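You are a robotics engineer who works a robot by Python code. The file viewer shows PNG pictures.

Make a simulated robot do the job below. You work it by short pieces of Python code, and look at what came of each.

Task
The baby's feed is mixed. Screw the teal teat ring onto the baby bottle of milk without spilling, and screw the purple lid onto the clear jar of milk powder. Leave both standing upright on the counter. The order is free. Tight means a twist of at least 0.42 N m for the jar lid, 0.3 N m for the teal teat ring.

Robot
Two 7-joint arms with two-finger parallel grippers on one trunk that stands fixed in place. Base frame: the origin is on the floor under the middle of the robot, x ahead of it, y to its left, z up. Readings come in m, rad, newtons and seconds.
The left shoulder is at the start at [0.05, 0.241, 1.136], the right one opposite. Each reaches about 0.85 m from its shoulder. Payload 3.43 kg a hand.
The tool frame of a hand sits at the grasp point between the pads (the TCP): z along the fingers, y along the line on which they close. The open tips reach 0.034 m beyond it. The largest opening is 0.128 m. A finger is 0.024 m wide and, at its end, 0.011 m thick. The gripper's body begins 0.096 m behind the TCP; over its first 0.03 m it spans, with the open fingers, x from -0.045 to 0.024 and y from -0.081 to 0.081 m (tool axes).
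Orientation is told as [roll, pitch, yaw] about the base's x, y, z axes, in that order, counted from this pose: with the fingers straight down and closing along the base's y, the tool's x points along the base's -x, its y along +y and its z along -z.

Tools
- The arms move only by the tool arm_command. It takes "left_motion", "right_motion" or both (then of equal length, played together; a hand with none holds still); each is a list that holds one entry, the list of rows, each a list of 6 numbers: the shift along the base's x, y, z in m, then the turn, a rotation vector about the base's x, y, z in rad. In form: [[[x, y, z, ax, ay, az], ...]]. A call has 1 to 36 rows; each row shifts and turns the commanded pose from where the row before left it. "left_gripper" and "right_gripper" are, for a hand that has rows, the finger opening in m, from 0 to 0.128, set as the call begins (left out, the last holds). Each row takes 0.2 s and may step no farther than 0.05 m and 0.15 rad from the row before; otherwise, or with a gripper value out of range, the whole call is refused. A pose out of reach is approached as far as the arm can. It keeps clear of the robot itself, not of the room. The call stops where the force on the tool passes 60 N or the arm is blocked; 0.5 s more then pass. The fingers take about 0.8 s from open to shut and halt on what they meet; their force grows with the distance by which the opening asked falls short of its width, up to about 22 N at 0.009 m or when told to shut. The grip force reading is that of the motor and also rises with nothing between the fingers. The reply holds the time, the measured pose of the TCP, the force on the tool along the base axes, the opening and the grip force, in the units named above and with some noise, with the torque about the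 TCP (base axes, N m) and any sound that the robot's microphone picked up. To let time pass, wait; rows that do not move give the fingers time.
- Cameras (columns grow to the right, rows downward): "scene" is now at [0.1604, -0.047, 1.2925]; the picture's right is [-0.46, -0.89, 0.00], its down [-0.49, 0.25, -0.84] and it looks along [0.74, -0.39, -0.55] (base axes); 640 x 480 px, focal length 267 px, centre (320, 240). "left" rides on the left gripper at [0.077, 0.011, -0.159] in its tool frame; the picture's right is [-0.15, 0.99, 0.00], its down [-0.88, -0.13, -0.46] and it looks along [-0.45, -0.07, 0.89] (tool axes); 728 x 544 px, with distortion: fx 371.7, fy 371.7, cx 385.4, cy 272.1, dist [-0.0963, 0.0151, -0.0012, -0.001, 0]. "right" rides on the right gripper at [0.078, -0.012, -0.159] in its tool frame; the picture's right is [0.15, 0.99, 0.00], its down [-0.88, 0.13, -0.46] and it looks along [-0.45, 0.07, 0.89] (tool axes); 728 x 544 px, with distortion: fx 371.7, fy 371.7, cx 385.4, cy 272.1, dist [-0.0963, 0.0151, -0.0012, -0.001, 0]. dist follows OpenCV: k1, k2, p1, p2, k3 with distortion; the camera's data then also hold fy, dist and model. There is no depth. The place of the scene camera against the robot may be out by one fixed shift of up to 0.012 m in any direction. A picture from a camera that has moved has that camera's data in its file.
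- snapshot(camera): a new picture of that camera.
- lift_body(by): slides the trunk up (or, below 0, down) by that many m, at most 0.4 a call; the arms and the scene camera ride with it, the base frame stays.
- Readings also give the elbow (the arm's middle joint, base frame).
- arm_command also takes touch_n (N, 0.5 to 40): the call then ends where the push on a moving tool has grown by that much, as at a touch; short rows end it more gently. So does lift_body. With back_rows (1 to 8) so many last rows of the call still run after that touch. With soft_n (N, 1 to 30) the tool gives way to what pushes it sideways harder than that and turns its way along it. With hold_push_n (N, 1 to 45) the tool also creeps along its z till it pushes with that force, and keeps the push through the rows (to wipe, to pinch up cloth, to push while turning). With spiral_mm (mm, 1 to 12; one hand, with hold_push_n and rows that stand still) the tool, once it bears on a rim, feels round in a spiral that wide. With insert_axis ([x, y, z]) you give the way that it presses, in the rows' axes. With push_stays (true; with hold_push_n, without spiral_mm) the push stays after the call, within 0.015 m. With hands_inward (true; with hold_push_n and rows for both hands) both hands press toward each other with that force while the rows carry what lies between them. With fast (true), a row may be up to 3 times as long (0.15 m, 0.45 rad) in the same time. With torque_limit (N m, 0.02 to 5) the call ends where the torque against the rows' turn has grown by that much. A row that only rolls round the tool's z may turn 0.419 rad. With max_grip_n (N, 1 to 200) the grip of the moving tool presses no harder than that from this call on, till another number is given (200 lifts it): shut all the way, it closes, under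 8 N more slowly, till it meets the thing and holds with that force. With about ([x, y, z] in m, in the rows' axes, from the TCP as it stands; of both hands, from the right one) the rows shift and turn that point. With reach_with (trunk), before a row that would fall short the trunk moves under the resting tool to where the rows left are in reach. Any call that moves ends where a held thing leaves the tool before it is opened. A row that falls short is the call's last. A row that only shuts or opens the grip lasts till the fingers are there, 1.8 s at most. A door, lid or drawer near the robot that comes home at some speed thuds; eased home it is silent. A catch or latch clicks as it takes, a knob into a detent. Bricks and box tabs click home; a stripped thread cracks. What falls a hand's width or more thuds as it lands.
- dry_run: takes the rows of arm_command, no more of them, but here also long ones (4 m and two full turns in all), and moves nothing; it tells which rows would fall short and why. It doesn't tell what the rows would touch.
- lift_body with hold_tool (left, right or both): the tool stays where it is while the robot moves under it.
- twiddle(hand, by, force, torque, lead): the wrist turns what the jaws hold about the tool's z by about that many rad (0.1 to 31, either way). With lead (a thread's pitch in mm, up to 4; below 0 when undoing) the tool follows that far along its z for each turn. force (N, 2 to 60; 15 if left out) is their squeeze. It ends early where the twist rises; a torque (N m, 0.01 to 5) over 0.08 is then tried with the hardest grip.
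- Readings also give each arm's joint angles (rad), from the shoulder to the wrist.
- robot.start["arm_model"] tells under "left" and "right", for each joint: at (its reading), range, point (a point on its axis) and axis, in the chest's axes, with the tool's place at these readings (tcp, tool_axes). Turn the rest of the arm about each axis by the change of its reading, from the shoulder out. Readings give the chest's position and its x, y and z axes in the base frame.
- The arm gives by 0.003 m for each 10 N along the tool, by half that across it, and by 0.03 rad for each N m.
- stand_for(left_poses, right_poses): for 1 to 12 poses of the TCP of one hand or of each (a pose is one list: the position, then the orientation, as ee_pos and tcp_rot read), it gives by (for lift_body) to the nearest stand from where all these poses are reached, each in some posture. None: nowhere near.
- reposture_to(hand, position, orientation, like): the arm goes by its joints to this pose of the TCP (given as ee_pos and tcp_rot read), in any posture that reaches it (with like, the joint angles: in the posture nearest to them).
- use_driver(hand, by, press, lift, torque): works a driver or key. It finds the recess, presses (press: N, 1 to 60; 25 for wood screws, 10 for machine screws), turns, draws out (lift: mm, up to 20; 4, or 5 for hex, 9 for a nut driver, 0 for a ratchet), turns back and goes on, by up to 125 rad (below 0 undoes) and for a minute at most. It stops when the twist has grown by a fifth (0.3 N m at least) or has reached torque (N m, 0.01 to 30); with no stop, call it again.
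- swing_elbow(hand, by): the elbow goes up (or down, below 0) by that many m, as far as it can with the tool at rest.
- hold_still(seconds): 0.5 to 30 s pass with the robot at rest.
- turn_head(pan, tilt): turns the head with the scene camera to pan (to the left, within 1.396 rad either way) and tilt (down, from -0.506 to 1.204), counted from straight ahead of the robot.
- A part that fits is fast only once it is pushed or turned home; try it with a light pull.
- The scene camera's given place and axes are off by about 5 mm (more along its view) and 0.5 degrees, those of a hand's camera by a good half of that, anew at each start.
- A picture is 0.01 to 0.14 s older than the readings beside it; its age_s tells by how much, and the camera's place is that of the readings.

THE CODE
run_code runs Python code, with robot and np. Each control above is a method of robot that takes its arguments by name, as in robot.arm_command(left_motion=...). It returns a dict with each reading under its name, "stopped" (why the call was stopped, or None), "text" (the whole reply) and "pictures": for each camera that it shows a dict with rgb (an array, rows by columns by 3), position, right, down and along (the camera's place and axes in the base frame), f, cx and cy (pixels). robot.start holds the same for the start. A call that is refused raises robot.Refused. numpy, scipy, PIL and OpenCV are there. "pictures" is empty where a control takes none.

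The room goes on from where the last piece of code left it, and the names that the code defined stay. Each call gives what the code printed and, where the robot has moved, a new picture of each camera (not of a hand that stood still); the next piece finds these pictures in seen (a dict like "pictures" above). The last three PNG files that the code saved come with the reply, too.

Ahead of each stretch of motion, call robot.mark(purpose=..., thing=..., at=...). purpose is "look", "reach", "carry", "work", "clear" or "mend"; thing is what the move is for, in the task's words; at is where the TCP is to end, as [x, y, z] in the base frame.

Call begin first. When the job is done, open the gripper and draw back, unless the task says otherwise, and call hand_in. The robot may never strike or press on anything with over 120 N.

Request:
begin()

```text
The code runs in /workdir/runs/start0.
clock: 0.0
left_ee_pos: [0.3051, 0.0081, 1.1634]
left_tcp_rot: [-0.002, -0.001, 0.001]
left_ft_force: [-0.1, 0.0, -0.6]
left_wrist_torque: [-0.03, 0.0, 0.02]
left_finger_gap: 0.128
left_grip_force: 0.1
left_joint angles: [2.283, 0.264, -1.468, 1.696, -0.843, 1.737, -1.606]
left_elbow: [0.2814, 0.3038, 1.3363]
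right_ee_pos: [0.3118, -0.3678, 1.0746]
right_tcp_rot: [-0.001, 0.001, -0.001]
right_ft_force: [0.1, 0.3, -0.8]
right_wrist_torque: [-0.03, -0.02, -0.04]
right_finger_gap: 0.1281
right_grip_force: 0.0
right_joint angles: [0.077, 1.965, 0.326, 2.096, -1.023, 1.698, -2.531]
right_elbow: [0.0572, -0.525, 1.2624]
trunk travel left (down, up): [-0.307, 0.094]
chest position: [0.0001, -0.0002, 1.1359]
chest axes: [[1.0, 0.0, 0.0], [0.0, 1.0, 0.0], [0.0, 0.0, 1.0]]
head pan, tilt: [-0.48, 0.581]
at 0 s; pictures: scene, right, left
```

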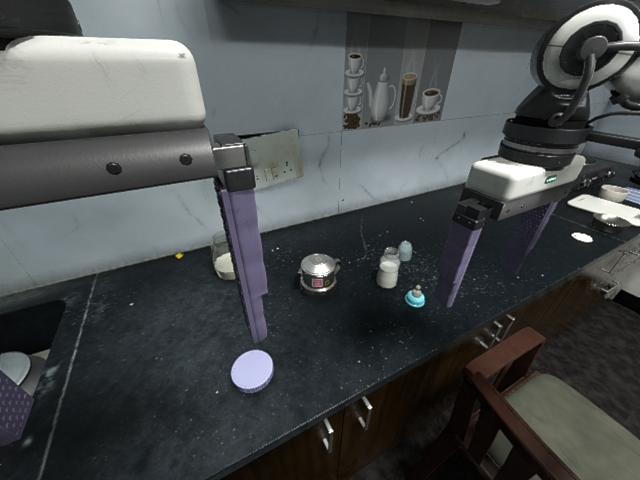

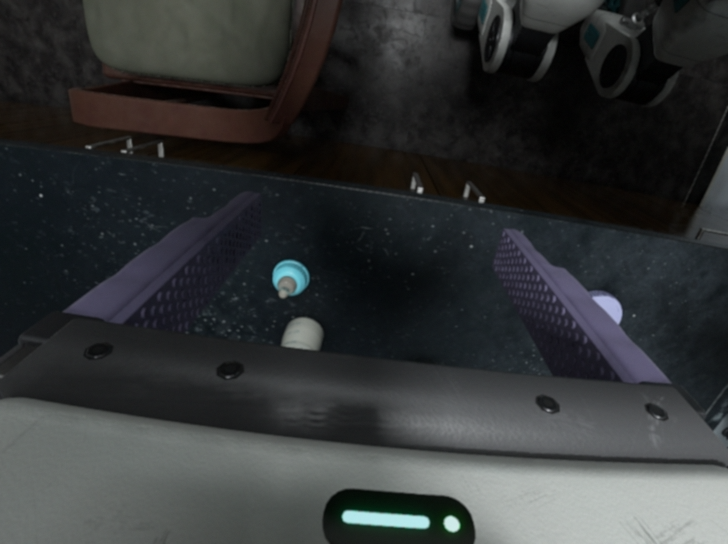

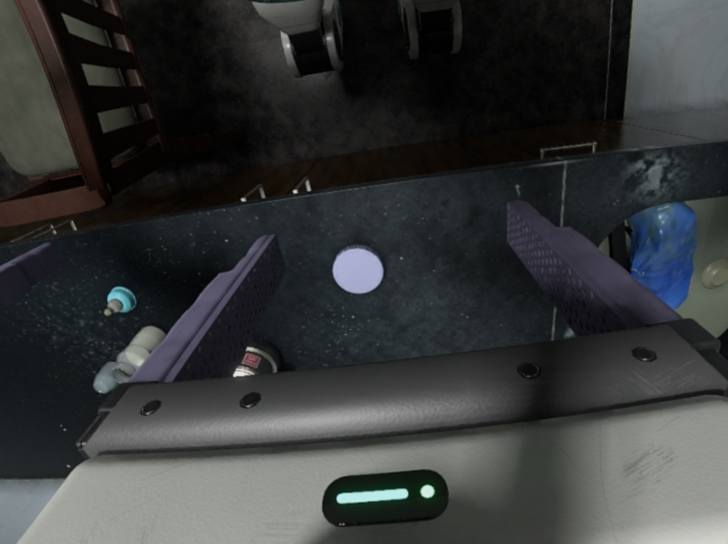

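```python
import cv2, json
from PIL import Image
S=robot.start
print(S.keys())
for k,p in S['pictures'].items():
    print(k,{a:(b if a!='rgb' else b.shape) for a,b in p.items()})
print(S['arm_model'])
print([m for m in dir(robot) if not m.startswith('_')])
def crop(p,box,s,name):
    im=Image.fromarray(p['rgb']).crop(box); im=im.resize((im.width*s,im.height*s),Image.BICUBIC); im.save(name)
crop(S['pictures']['scene'],(190,210,450,400),5,'a.png')
```

```text
dict_keys(['stopped', 'text', 'clock', 'left_ee_pos', 'left_tcp_rot', 'left_ft_force', 'left_wrist_torque', 'left_finger_gap', 'left_grip_force', 'left_joint angles', 'left_elbow', 'right_ee_pos', 'right_tcp_rot', 'right_ft_force', 'right_wrist_torque', 'right_finger_gap', 'right_grip_force', 'right_joint angles', 'right_elbow', 'trunk travel left (down, up)', 'chest position', 'chest axes', 'head pan, tilt', 'pictures', 'arm_model'])
scene {'position': array([ 0.1604, -0.047 ,  1.2925]), 'right': array([-0.4612, -0.8873,  0.    ]), 'down': array([-0.487 ,  0.2531, -0.8359]), 'along': array([ 0.7417, -0.3855, -0.5489]), 'f': 266.8, 'cx': 320.0, 'cy': 240.0, 'age_s': 0.023, 'rgb': (480, 640, 3)}
right {'position': array([ 0.2329, -0.3794,  1.2341]), 'right': array([-1.467e-01,  9.892e-01,  6.000e-04]), 'down': array([0.881 , 0.1304, 0.4546]), 'along': array([ 0.4497,  0.0673, -0.8907]), 'f': 371.7, 'cx': 385.4, 'cy': 272.1, 'fy': 371.7, 'dist': array([-0.0963,  0.0151, -0.0012, -0.001 ,  0.    ]), 'model': 'radial', 'age_s': 0.015, 'rgb': (544, 728, 3)}
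left {'position': array([0.2261, 0.0201, 1.3229]), 'right': array([ 0.1443,  0.9896, -0.0044]), 'down': array([ 0.8806, -0.1263,  0.4567]), 'along': array([ 0.4514, -0.0697, -0.8896]), 'f': 371.7, 'cx': 385.4, 'cy': 272.1, 'fy': 371.7, 'dist': array([-0.0963,  0.0151, -0.0012, -0.001 ,  0.    ]), 'model': 'radial', 'age_s': 0.035, 'rgb': (544, 728, 3)}
{'left': {'at': [2.28272, 0.2632, -1.46835, 1.69629, -0.8423, 1.7359, -1.6064], 'range': [[-1.15192, 2.96706], [-0.40143, 2.56563], [-2.56563, 2.56563], [0.03491, 2.51327], [-2.86234, 2.86234], [-2.00713, 2.00713], [-3.00197, 3.00197]], 'point': [[0.05, 0.1768, 0.0], [0.05, 0.2412, 0.0], [0.118, 0.2653, 0.0587], [0.2792, 0.3026, 0.2005], [0.2975, 0.2108, 0.2295], [0.305, 0.0097, 0.2633], [0.305, 0.0096, 0.2083]], 'axis': [[0.0, -1.0, 0.0], [-0.6533, 0.0, 0.7571], [-0.731, -0.2602, -0.6308], [0.67, -0.0988, -0.7357], [-0.0366, 0.9855, -0.1657], [0.9993, 0.0372, 0.0002], [-0.0002, 0.0013, 1.0]], 'slides': [False, False, False, False, False, False, False], 'tcp': [0.3051, 0.0094, 0.0273], 'tool_axes': [[-1.0, -0.0016, -0.0002], [-0.0016, 1.0, -0.0013], [0.0002, -0.0013, -1.0]]}, 'right': {'at': [0.07767, 1.96507, 0.32707, 2.09579, -1.02259, 1.69838, -2.53055], 'range': [[-1.15192, 2.96706], [-0.40143, 2.56563], [-2.56563, 2.56563], [0.03491, 2.51327], [-2.86234, 2.86234], [-2.00713, 2.00713], [-3.00197, 3.00197]], 'point': [[0.05, -0.1767, 0.0], [0.05, -0.2411, 0.0], [0.0472, -0.327, 0.0356], [0.0592, -0.5249, 0.1261], [0.1459, -0.485, 0.1487], [0.3115, -0.3688, 0.1747], [0.3115, -0.3687, 0.1197]], 'axis': [[0.0, -1.0, 0.0], [-0.997, 0.0, -0.0775], [-0.0298, -0.9233, 0.383], [-0.3881, 0.3638, 0.8467], [0.812, 0.5695, 0.1275], [-0.5743, 0.8187, 0.0004], [0.0, 0.0005, -1.0]], 'slides': [False, False, False, False, False, False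, False], 'tcp': [0.3115, -0.3686, -0.0613], 'tool_axes': [[-1.0, -0.0008, 0.0], [-0.0008, 1.0, 0.0005], [0.0, 0.0005, -1.0]]}}
['Refused', 'start']
at 0 s; pictures: a.png
```

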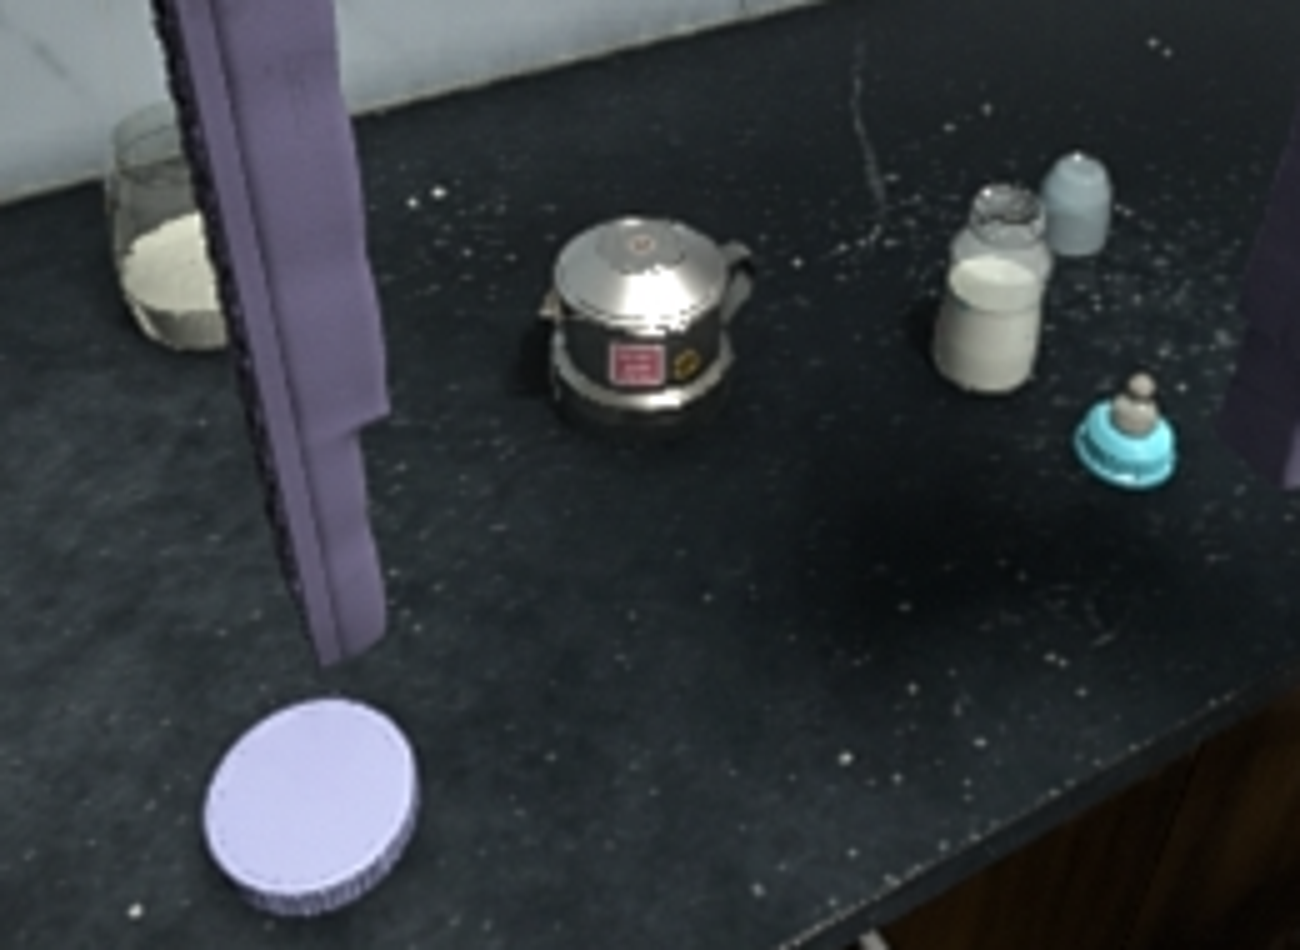

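```python
from scipy.spatial.transform import Rotation as Rot
from scipy.optimize import least_squares
np.set_printoptions(precision=4,suppress=True)
def Kd(p):
    K=np.array([[p['f'],0,p['cx']],[0,p.get('fy',p['f']),p['cy']],[0,0,1.]])
    return K,np.array(p.get('dist',np.zeros(5)),float)
def Rc(p):
    M=np.array([p['right'],p['down'],p['along']],float)
    u,s,vt=np.linalg.svd(M); return u@vt
def ray(p,uv):
    K,d=Kd(p)
    x=cv2.undistortPointsIter(np.array([[uv]],float),K,d,None,None,(3,50,1e-9))[0,0]
    v=Rc(p).T@np.array([x[0],x[1],1]); return np.array(p['position'],float),v/np.linalg.norm(v)
def proj(p,X):
    K,d=Kd(p); X=np.atleast_2d(X).astype(float)
    Xc=(X-p['position'])@Rc(p).T
    return cv2.projectPoints(Xc,np.zeros(3),np.zeros(3),K,d)[0][:,0]
def onz(p,uv,z):
    o,v=ray(p,uv); return o+v*(z-o[2])/v[2]
def tri(obs):
    A=np.zeros((3,3));b=np.zeros(3);rs=[]
    for p,uv in obs:
        o,v=ray(p,uv);M=np.eye(3)-np.outer(v,v);A+=M;b+=M@o;rs.append((o,M))
    X=np.linalg.solve(A,b); return X,[float(np.linalg.norm(M@(X-o))) for o,M in rs]
def crop(p,box,s,name,pts=None,gam=1.0,grid=True):
    a=p['rgb']
    if gam!=1: a=(255*(a/255.)**gam).astype(np.uint8)
    im=Image.fromarray(a).crop(box); im=np.array(im.resize((im.width*s,im.height*s),Image.BICUBIC))
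    if grid:
        st=10 if (box[2]-box[0])<=200 else 50
        for x in range((box[0]//st+1)*st,box[2],st):
            X=int((x-box[0]+.5)*s); cv2.line(im,(X,0),(X,8),(255,255,0),1); cv2.putText(im,str(x),(X-12,20),0,0.35,(255,255,0),1)
        for y in range((box[1]//st+1)*st,box[3],st):
            Y=int((y-box[1]+.5)*s); cv2.line(im,(0,Y),(8,Y),(255,255,0),1); cv2.putText(im,str(y),(10,Y+4),0,0.35,(255,255,0),1)
    if pts is not None:
        for q in pts: 
            cv2.circle(im,(int((q[0]-box[0]+.5)*s),int((q[1]-box[1]+.5)*s)),1,(255,0,0),-1)
    if name: Image.fromarray(im).save(name)
    return im
P0=S['pictures']
crop(P0['left'],(80,230,400,410),4,'a.png')
crop(P0['right'],(250,240,350,360),8,'b.png')
crop(P0['scene'],(360,230,440,320),12,'c.png')
print(tri([(P0['scene'],(252,369)),(P0['left'],(358,271))]))
print(tri([(P0['scene'],(418,286.5)),(P0['left'],(107,312)),(P0['right'],(283,294))]))
```

```text
(array([ 0.4896, -0.0659,  0.7886]), [0.0008113499530969284, 0.0008113499530968928])
(array([ 0.4706, -0.4675,  0.8543]), [0.0025591970531930676, 0.001623143886067736, 0.0009701855842294809])
at 0 s; pictures: a.png, b.png, c.png
```

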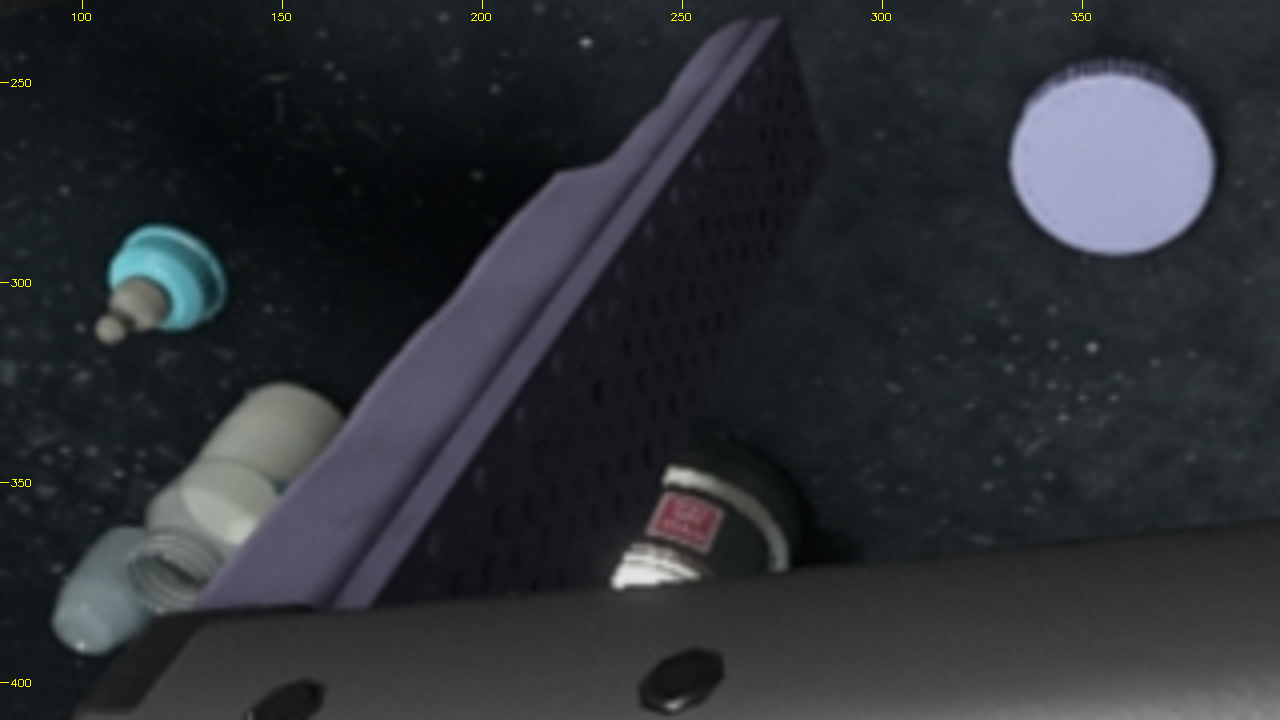

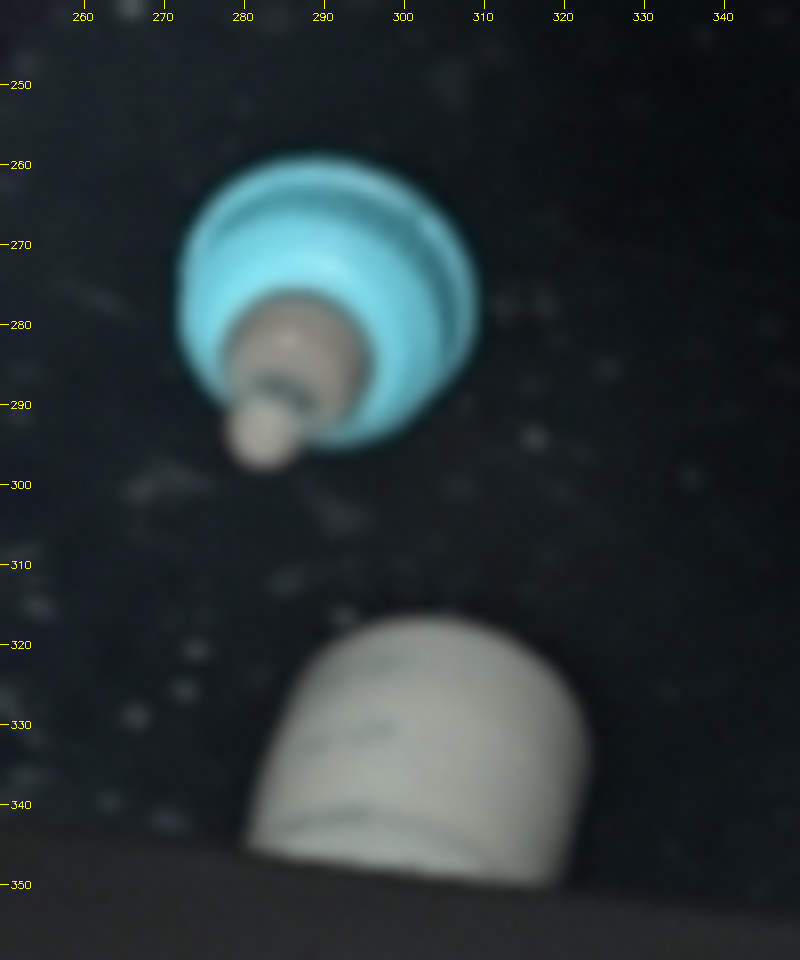

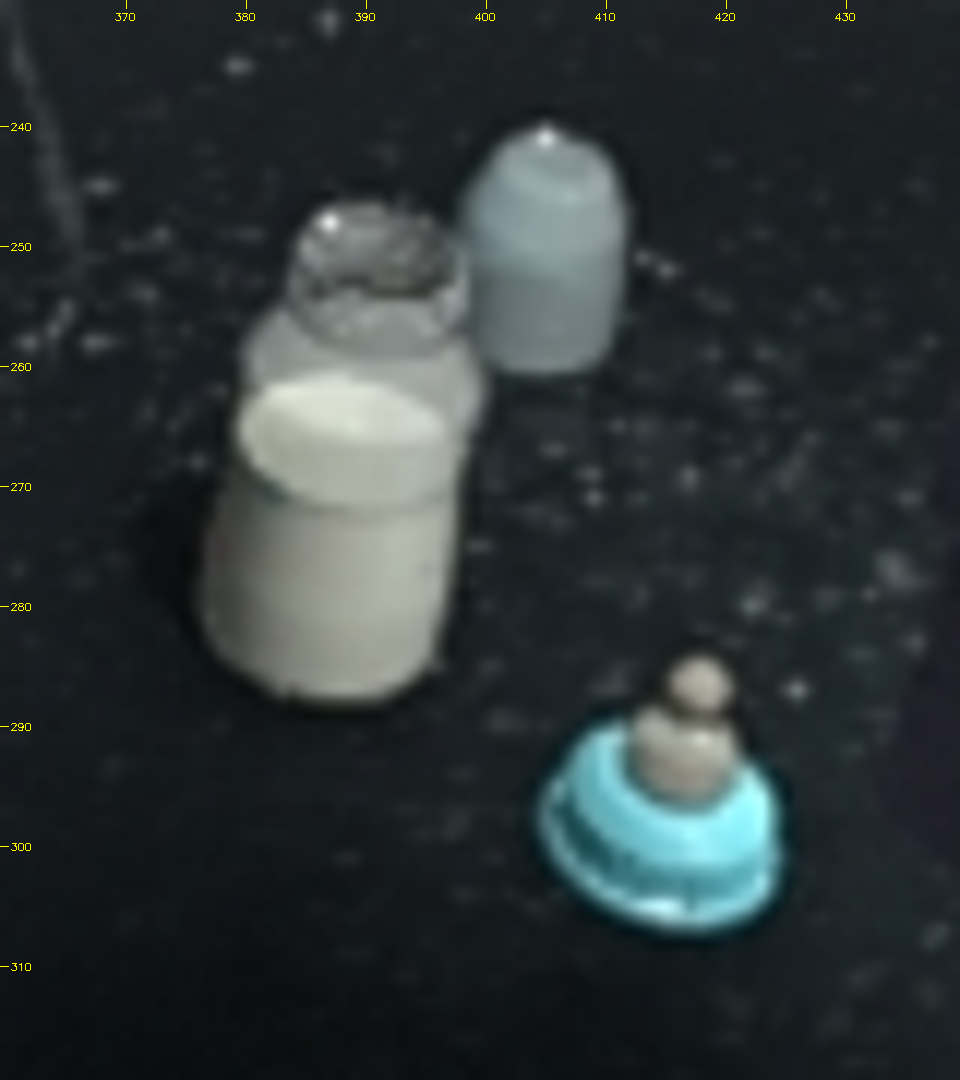

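```python
sc,L,R=P0['scene'],P0['left'],P0['right']
for o in ([(sc,(417.8,286.3)),(L,(107,311.5)),(R,(282.4,293.2))],[(sc,(417.8,286.3)),(R,(282.4,293.2))],[(L,(107,311.5)),(R,(282.4,293.2))]): print(tri(o))
# ring base centre
print(tri([(sc,(414.7,299)),(L,(122,298.5)),(R,(290.6,276))]))
for z in (0.78,0.79,0.80,0.81,0.82):
    print(z,'lid',onz(sc,(252,369.2),z),onz(L,(357.8,270.6),z),'ring',onz(sc,(414.7,299),z),onz(L,(122,298.5),z),onz(R,(290.6,276),z))
crop(R,(400,160,700,340),4,'a.png')
crop(L,(220,160,420,300),6,'b.png')
crop(sc,(200,330,400,470),6,'c.png')
```

```text
(array([ 0.4709, -0.4684,  0.8531]), [0.0016238858037651831, 0.0011714490267453336, 0.00048463626573560885])
(array([ 0.469 , -0.4676,  0.8552]), [0.0008186377333513821, 0.0008186377333514293])
(array([ 0.4719, -0.4683,  0.8525]), [0.0002458863333477295, 0.00024588633334780364])
(array([ 0.4697, -0.468 ,  0.8126]), [0.0017774725653710965, 0.0020452811426814677, 0.0006678767011590276])
0.78 lid [ 0.4954 -0.0668  0.78  ] [ 0.4924 -0.0669  0.78  ] ring [ 0.4889 -0.4972  0.78  ] [ 0.4876 -0.4993  0.78  ] [ 0.4875 -0.4742  0.78  ]
0.79 lid [ 0.4889 -0.0664  0.79  ] [ 0.4875 -0.0653  0.79  ] ring [ 0.4825 -0.4884  0.79  ] [ 0.4828 -0.4897  0.79  ] [ 0.4818 -0.4722  0.79  ]
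0.8 lid [ 0.4823 -0.066   0.8   ] [ 0.4826 -0.0636  0.8   ] ring [ 0.4761 -0.4796  0.8   ] [ 0.478  -0.4802  0.8   ] [ 0.4762 -0.4701  0.8   ]
0.81 lid [ 0.4758 -0.0656  0.81  ] [ 0.4777 -0.062   0.81  ] ring [ 0.4697 -0.4708  0.81  ] [ 0.4732 -0.4706  0.81  ] [ 0.4706 -0.468   0.81  ]
0.82 lid [ 0.4693 -0.0652  0.82  ] [ 0.4728 -0.0604  0.82  ] ring [ 0.4633 -0.462   0.82  ] [ 0.4684 -0.461   0.82  ] [ 0.465  -0.4659  0.82  ]
at 0 s; pictures: a.png, b.png, c.png
```

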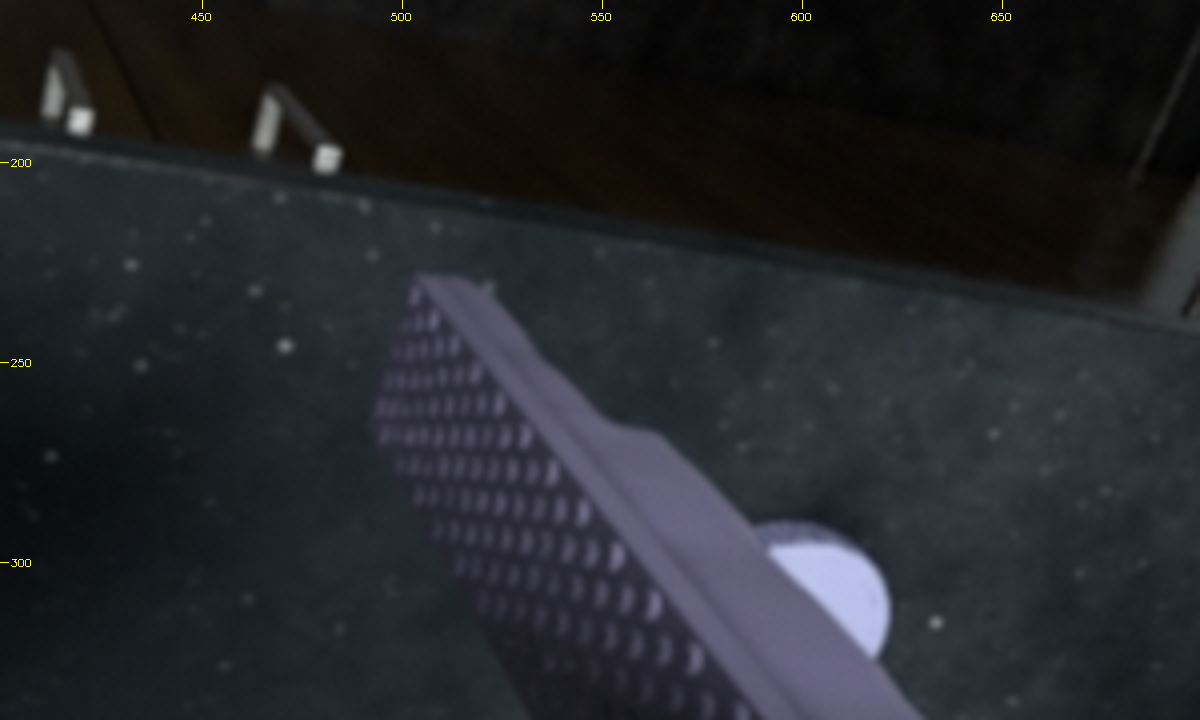

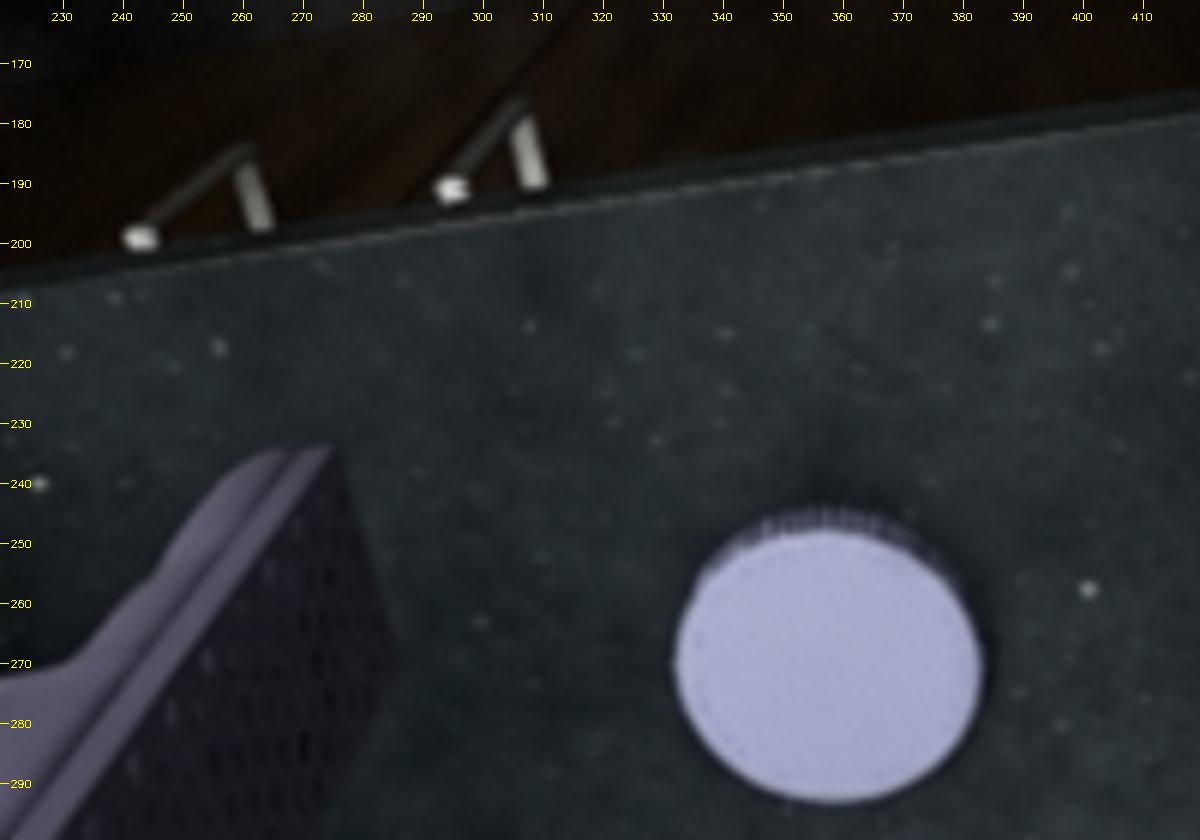

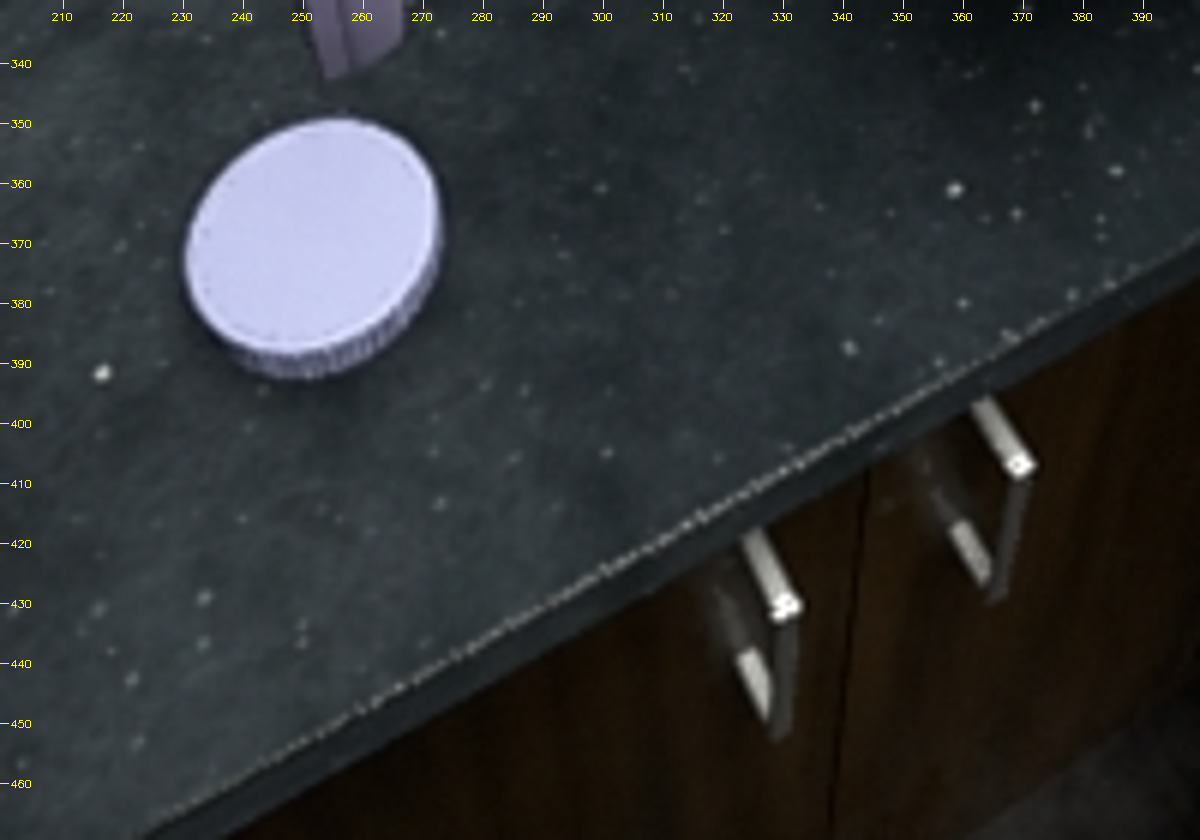

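```python
A=[(sc,(216.5,391.5)),(L,(401,257.6)),(R,(633.6,315))]
B=[(sc,(358.7,361)),(L,(226,240)),(R,(470.8,245.8))]
for o in (A,B):
    print(tri(o),tri(o[1:]),tri([o[0],o[2]]))
zc=0.81
print('edge',[onz(sc,u,zc) for u in [(230,465),(310,419),(398,370)]],[onz(L,u,zc) for u in [(222,208),(418,179)]])
print('back',[onz(sc,u,zc) for u in [(190,251),(270,232),(350,211),(95,274)]])
print('bottle base front',onz(sc,(387,288),zc),'R',onz(R,(303,316.5),zc),'L',onz(L,(156,326),zc))
print('mouth',tri([(sc,(391.3,250.3)),(L,(122.5,373.3))]))
print('cap',onz(sc,(404,257),zc),'pot',onz(sc,(318,286),zc),'jar',onz(sc,(229,272),zc))
crop(sc,(200,220,270,290),14,'a.png')
crop(sc,(285,240,355,310),14,'b.png',gam=.7)
crop(L,(85,315,185,405),10,'c.png')
```

```text
(array([0.4584, 0.0041, 0.8208]), [0.003958151584077901, 0.0035238377198366913, 0.0010840055231488]) (array([0.46  , 0.0073, 0.8187]), [0.0010403160004032227, 0.0010403160004031251]) (array([ 0.4543, -0.0003,  0.8262]), [0.0003931291597119486, 0.00039312915971193626])
(array([ 0.3943, -0.2498,  0.8157]), [0.0024311186857643666, 0.002697979230658371, 0.0013098605629864655]) (array([ 0.3954, -0.2487,  0.8136]), [0.0015070829428575217, 0.0015070829428575148]) (array([ 0.3917, -0.2506,  0.8195]), [0.0001115910126894979, 0.00011159101268967011])
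edge [array([0.3476, 0.002 , 0.81  ]), array([ 0.3483, -0.1263,  0.81  ]), array([ 0.3469, -0.3102,  0.81  ])] [array([ 0.349 , -0.2402,  0.81  ]), array([0.3497, 0.0454, 0.81  ])]
back [array([0.9431, 0.0004, 0.81  ]), array([ 0.9367, -0.2559,  0.81  ]), array([ 0.9429, -0.5872,  0.81  ]), array([0.9471, 0.2438, 0.81  ])]
bottle base front [ 0.5318 -0.4353  0.81  ] R [ 0.5313 -0.4492  0.81  ] L [ 0.5348 -0.4336  0.81  ]
mouth (array([ 0.5631, -0.4576,  0.9   ]), [0.002324542923998376, 0.0023245429239984227])
cap [ 0.6135 -0.5668  0.81  ] pot [ 0.6208 -0.2804  0.81  ] jar [ 0.7852 -0.086   0.81  ]
at 0 s; pictures: a.png, b.png, c.png
```

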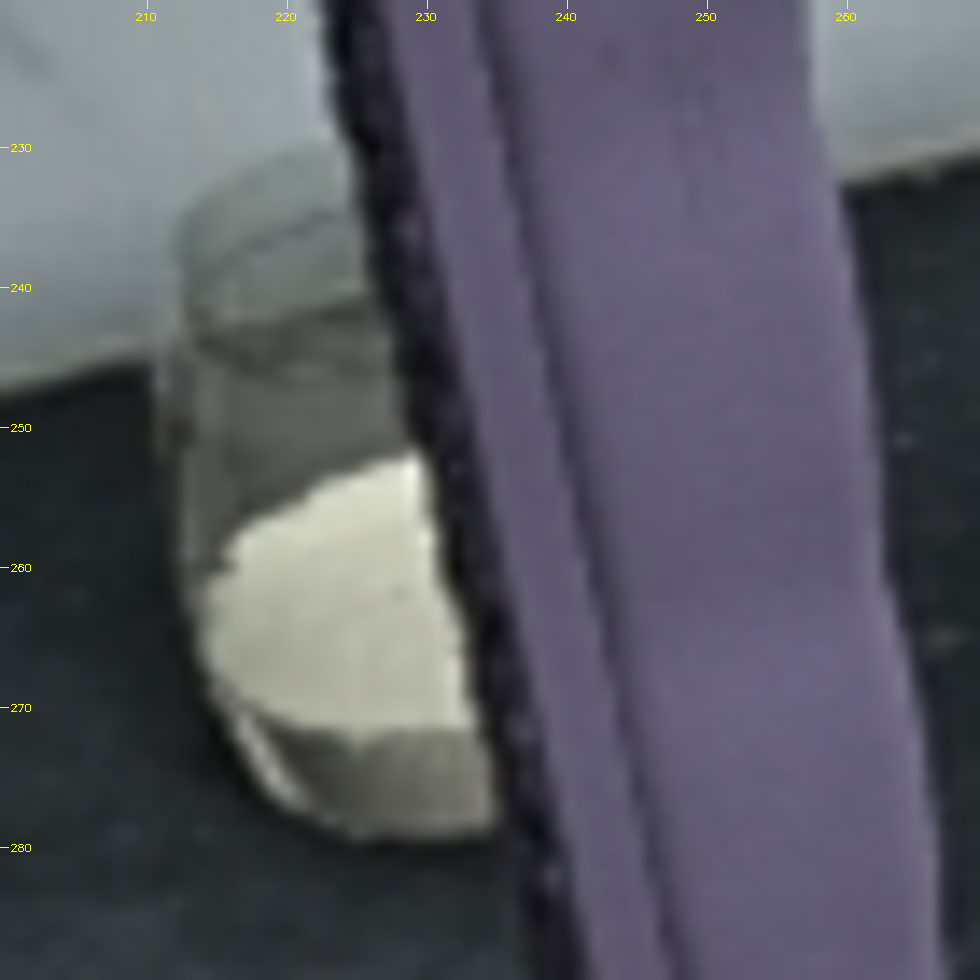

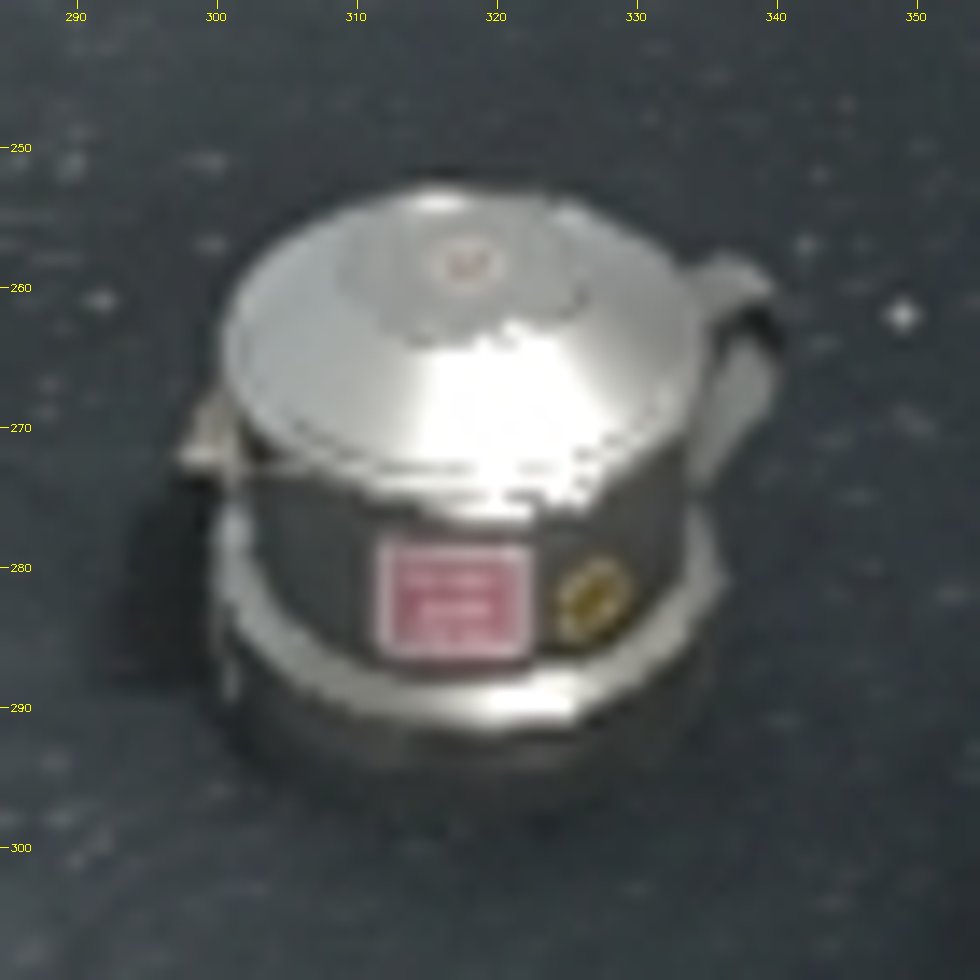

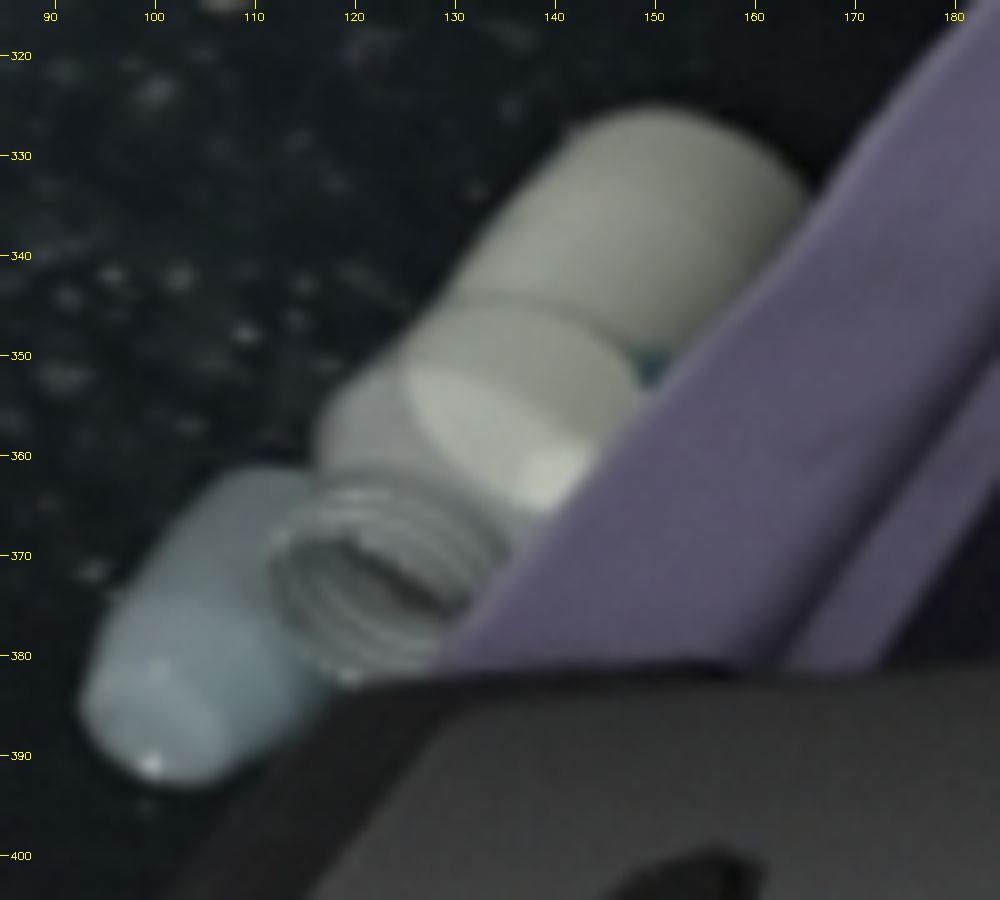

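```python
AM=S['arm_model']
R0=np.diag([-1.,1,-1])
def rpy2R(r): return Rot.from_euler('xyz',r).as_matrix()@R0
def R2rpy(M): return Rot.from_matrix(M@R0.T).as_euler('xyz')
def fk(h,q,chest=(0,0,1.136)):
    m=AM[h];T=np.eye(4);pts=[]
    for i in range(7):
        a=np.array(m['axis'][i]);a/=np.linalg.norm(a);p=np.array(m['point'][i])
        pts.append(T[:3,:3]@p+T[:3,3]+chest)
        Q=Rot.from_rotvec(a*(q[i]-m['at'][i])).as_matrix();E=np.eye(4);E[:3,:3]=Q;E[:3,3]=p-Q@p;T=T@E
    return T[:3,:3]@np.array(m['tcp'])+T[:3,3]+chest,T[:3,:3]@np.array(m['tool_axes']).T,np.array(pts)
for q4 in (0.035,0.2,0.4,0.6,0.8):
    p,_,pts=fk('left',[0,0,0,q4,0,0,0]);print(q4,np.linalg.norm(pts[5]-pts[1]))
def side(az,th):
    az,th=np.radians([az,th])
    z=np.array([np.cos(az)*np.cos(th),np.sin(az)*np.cos(th),-np.sin(th)])
    x=np.array([np.cos(az)*np.sin(th),np.sin(az)*np.sin(th),np.cos(th)])
    return np.column_stack([x,np.cross(z,x),z])
def top(yaw): return rpy2R([0,0,np.radians(yaw)])
def pose(p,M): return [float(v) for v in list(p)+list(R2rpy(M))]
for th in (15,20,25):
    print(th,robot.stand_for(left_poses=[pose([0.78,-0.086,0.862],side(-24,th))])['text'])
print(robot.stand_for(left_poses=[pose([0.78,-0.086,0.862],side(-24,18)),pose([0.43,-0.27,0.855],side(-55,18)),pose([0.55,-0.0,0.862],side(-30,18))],right_poses=[pose([0.553,-0.452,0.99],top(-30)),pose([0.47,-0.468,0.85],top(-30)),pose([0.43,-0.27,0.99],top(35)),pose([0.53,-0.02,0.99],top(30))])['text'])
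crop(sc,(420,0,640,320),4,'a.png',gam=.7)
crop(sc,(0,0,320,360),3,'b.png',gam=.7)
```

```text
0.035 0.6106078758124013
0.2 0.6109402497560945
0.4 0.6057748900107455
0.6 0.5945585053193597
0.8 0.5774032635244221
15 by: -0.2
20 by: -0.2
25 by: None
by: None
at 0 s; pictures: scene, a.png, b.png
```

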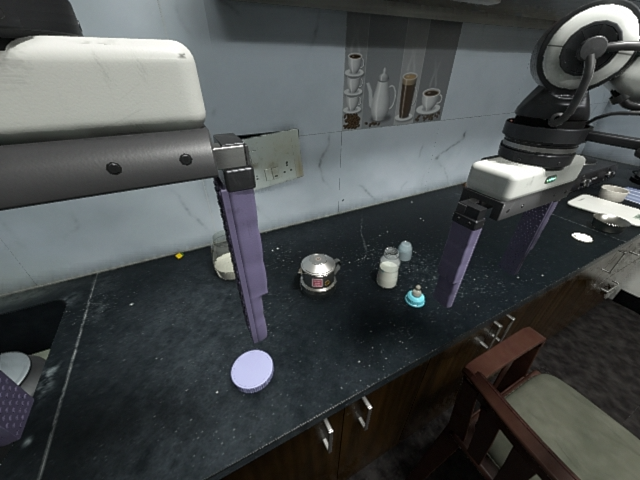

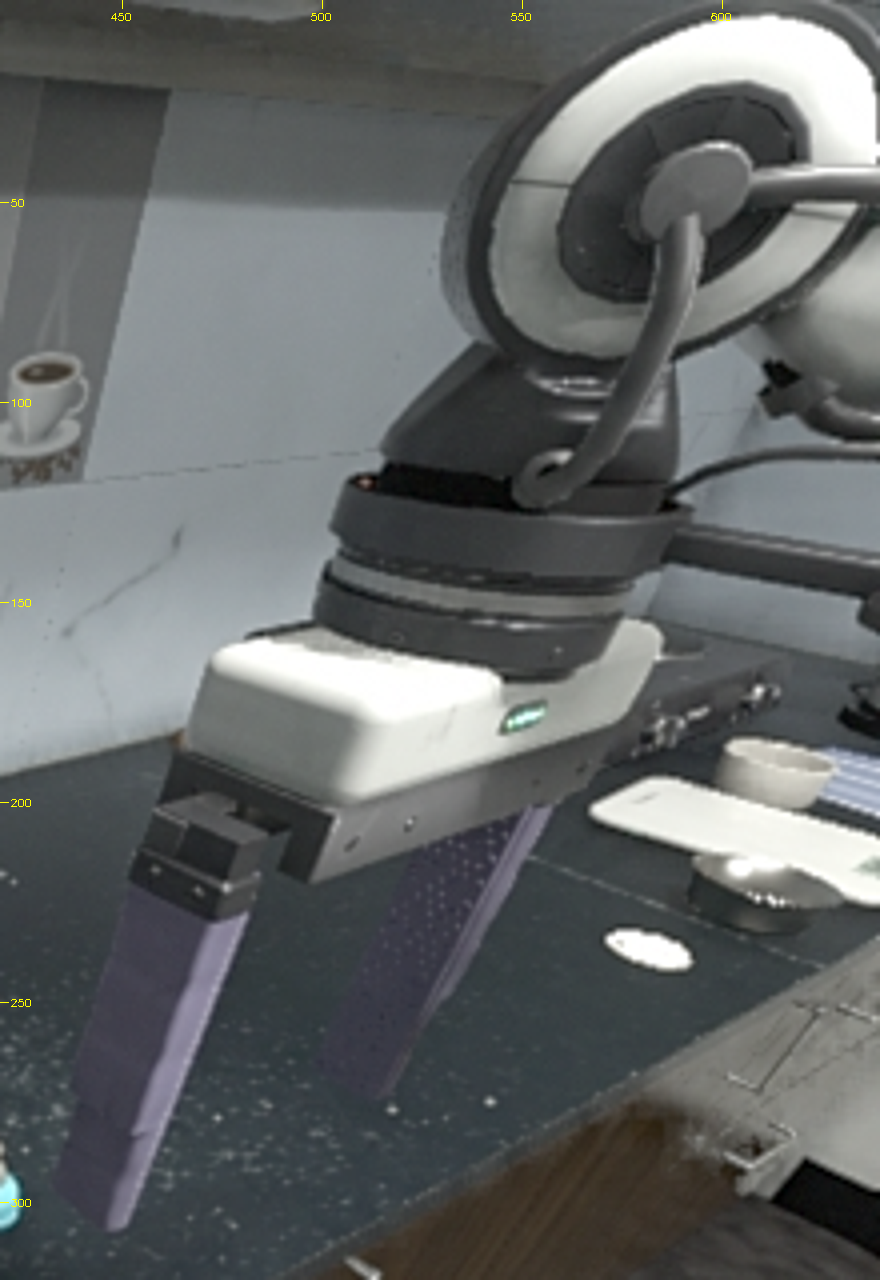

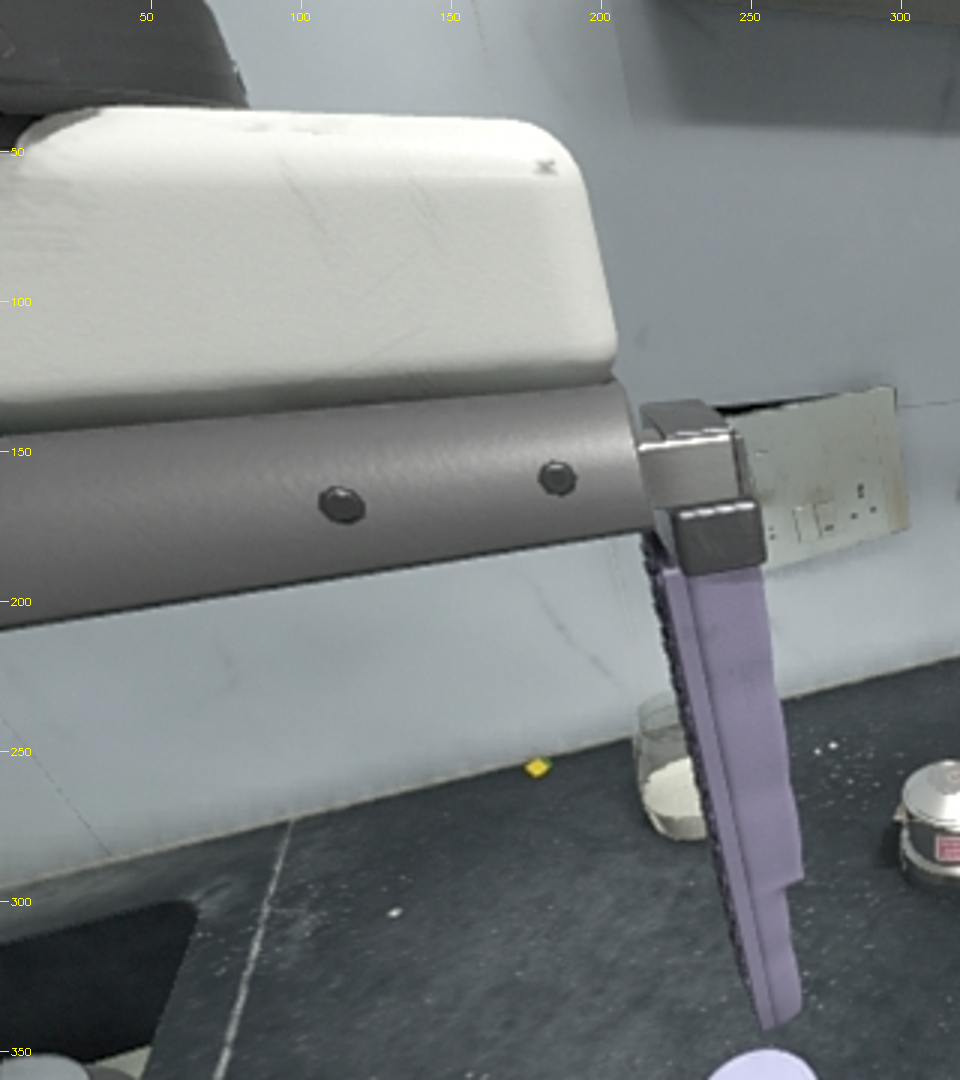

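```python
def sf(h,p,M,dz=0):
    return robot.stand_for(**{h+'_poses':[pose(np.array(p)-[0,0,dz],M)]})['text']
tests=[('left',[0.78,-0.086,0.862],side(-24,18)),('left',[0.77,-0.081,0.865],side(-24,18)),('left',[0.43,-0.25,0.855],side(-55,18)),('left',[0.53,-0.03,0.862],side(-40,18)),
('right',[0.553,-0.452,0.99],top(-30)),('right',[0.553,-0.452,0.89],top(-30)),('right',[0.47,-0.468,0.85],top(-30)),('right',[0.43,-0.25,0.97],top(35)),('right',[0.53,-0.03,0.97],top(30)),('right',[0.468,-0.06,0.85],top(30))]
for h,p,M in tests:
    print(h,p,[sf(h,p,M,dz) for dz in (0,-0.08,-0.12,-0.16)])
```

```text
left [0.78, -0.086, 0.862] ['by: -0.2', 'by: -0.1', 'by: -0.1', 'by: 0.0']
left [0.77, -0.081, 0.865] ['by: -0.2', 'by: -0.1', 'by: 0.0', 'by: 0.0']
left [0.43, -0.25, 0.855] ['by: 0.0', 'by: 0.0', 'by: 0.0', 'by: 0.0']
left [0.53, -0.03, 0.862] ['by: 0.0', 'by: 0.0', 'by: 0.0', 'by: 0.0']
right [0.553, -0.452, 0.99] ['by: 0.0', 'by: 0.0', 'by: None', 'by: None']
right [0.553, -0.452, 0.89] ['by: 0.0', 'by: 0.0', 'by: 0.0', 'by: 0.0']
right [0.47, -0.468, 0.85] ['by: 0.0', 'by: 0.0', 'by: 0.0', 'by: 0.0']
right [0.43, -0.25, 0.97] ['by: 0.0', 'by: 0.0', 'by: 0.0', 'by: 0.0']
right [0.53, -0.03, 0.97] ['by: 0.0', 'by: 0.0', 'by: 0.0', 'by: 0.0']
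right [0.468, -0.06, 0.85] ['by: 0.0', 'by: 0.0', 'by: 0.0', 'by: 0.0']
at 0 s; pictures: scene
```

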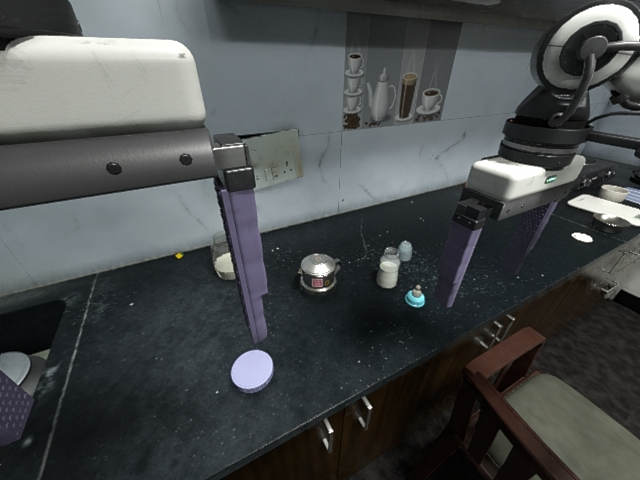

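```python
from scipy.spatial.transform import Slerp
from scipy.interpolate import BPoly
cmd={h:(np.array(S[h+'_ee_pos'],float),rpy2R(S[h+'_tcp_rot'])) for h in ('left','right')}
last=S
def ease(n,a=0.3):
    t=(np.arange(n)+.5)/n; v=np.minimum(1,np.minimum(t,1-t)/a); v=np.sin(v*np.pi/2)
    return np.cumsum(v)/v.sum()
def path(h,p,M=None,n=10,via=(),start=None,a=0.3):
    p0,M0=start or cmd[h]; M=M0 if M is None else M
    C=np.array([p0,*via,p],float); bz=BPoly(C[:,None,:],[0,1])
    u=np.linspace(0,1,400);X=bz(u);s=np.r_[0,np.cumsum(np.linalg.norm(np.diff(X,axis=0),axis=1))]
    e=np.clip(ease(n,a),0,1); uu=np.interp(e*s[-1],s,u) if s[-1]>1e-6 else e
    Ms=Slerp([0,1],Rot.from_matrix([M0,M]))(e).as_matrix()
    return list(zip(bz(uu),Ms))
def rows(h,ps):
    p0,M0=cmd[h];out=[]
    for p,M in ps:
        out.append([float(v) for v in list(p-p0)+list(Rot.from_matrix(M@M0.T).as_rotvec())]);p0,M0=p,M
    return out
def dry(**ps):
    r=robot.dry_run(**{h+'_motion':[rows(h,v)] for h,v in ps.items()})
    for h,v in ps.items():
        a=np.array(rows(h,v));print(h,'max step',np.linalg.norm(a[:,:3],axis=1).max(),np.linalg.norm(a[:,3:],axis=1).max())
    print(r['text']);return r
def go(left=None,right=None,quiet=False,**kw):
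    global last
    ps={h:v for h,v in (('left',left),('right',right)) if v is not None}
    r=robot.arm_command(**{h+'_motion':[rows(h,v)] for h,v in ps.items()},**kw);last=r
    for h,v in ps.items():
        cmd[h]=v[-1] if not r['stopped'] else (np.array(r[h+'_ee_pos'],float),rpy2R(r[h+'_tcp_rot']))
    if not quiet: print('stopped:',r['stopped']);print(r['text'])
    return r
Bxy=np.array([0.45,-0.25]); ML=side(-60,16)
lp=np.r_[Bxy,0.855]-0.10*ML[:,2]
pl=path('left',lp,ML,24)
pr=path('right',[0.535,-0.448,0.99],top(-25),24,via=[[0.46,-0.42,1.06]])
r=dry(left=pl,right=pr); print(r.keys())
```

```text
left max step 0.018350006598009675 0.12342310298743699
right max step 0.01362199590984746 0.023174779976763284
every row is in reach
dict_keys(['stopped', 'text', 'every row is in reach', 'pictures'])
at 0 s; pictures: scene
```

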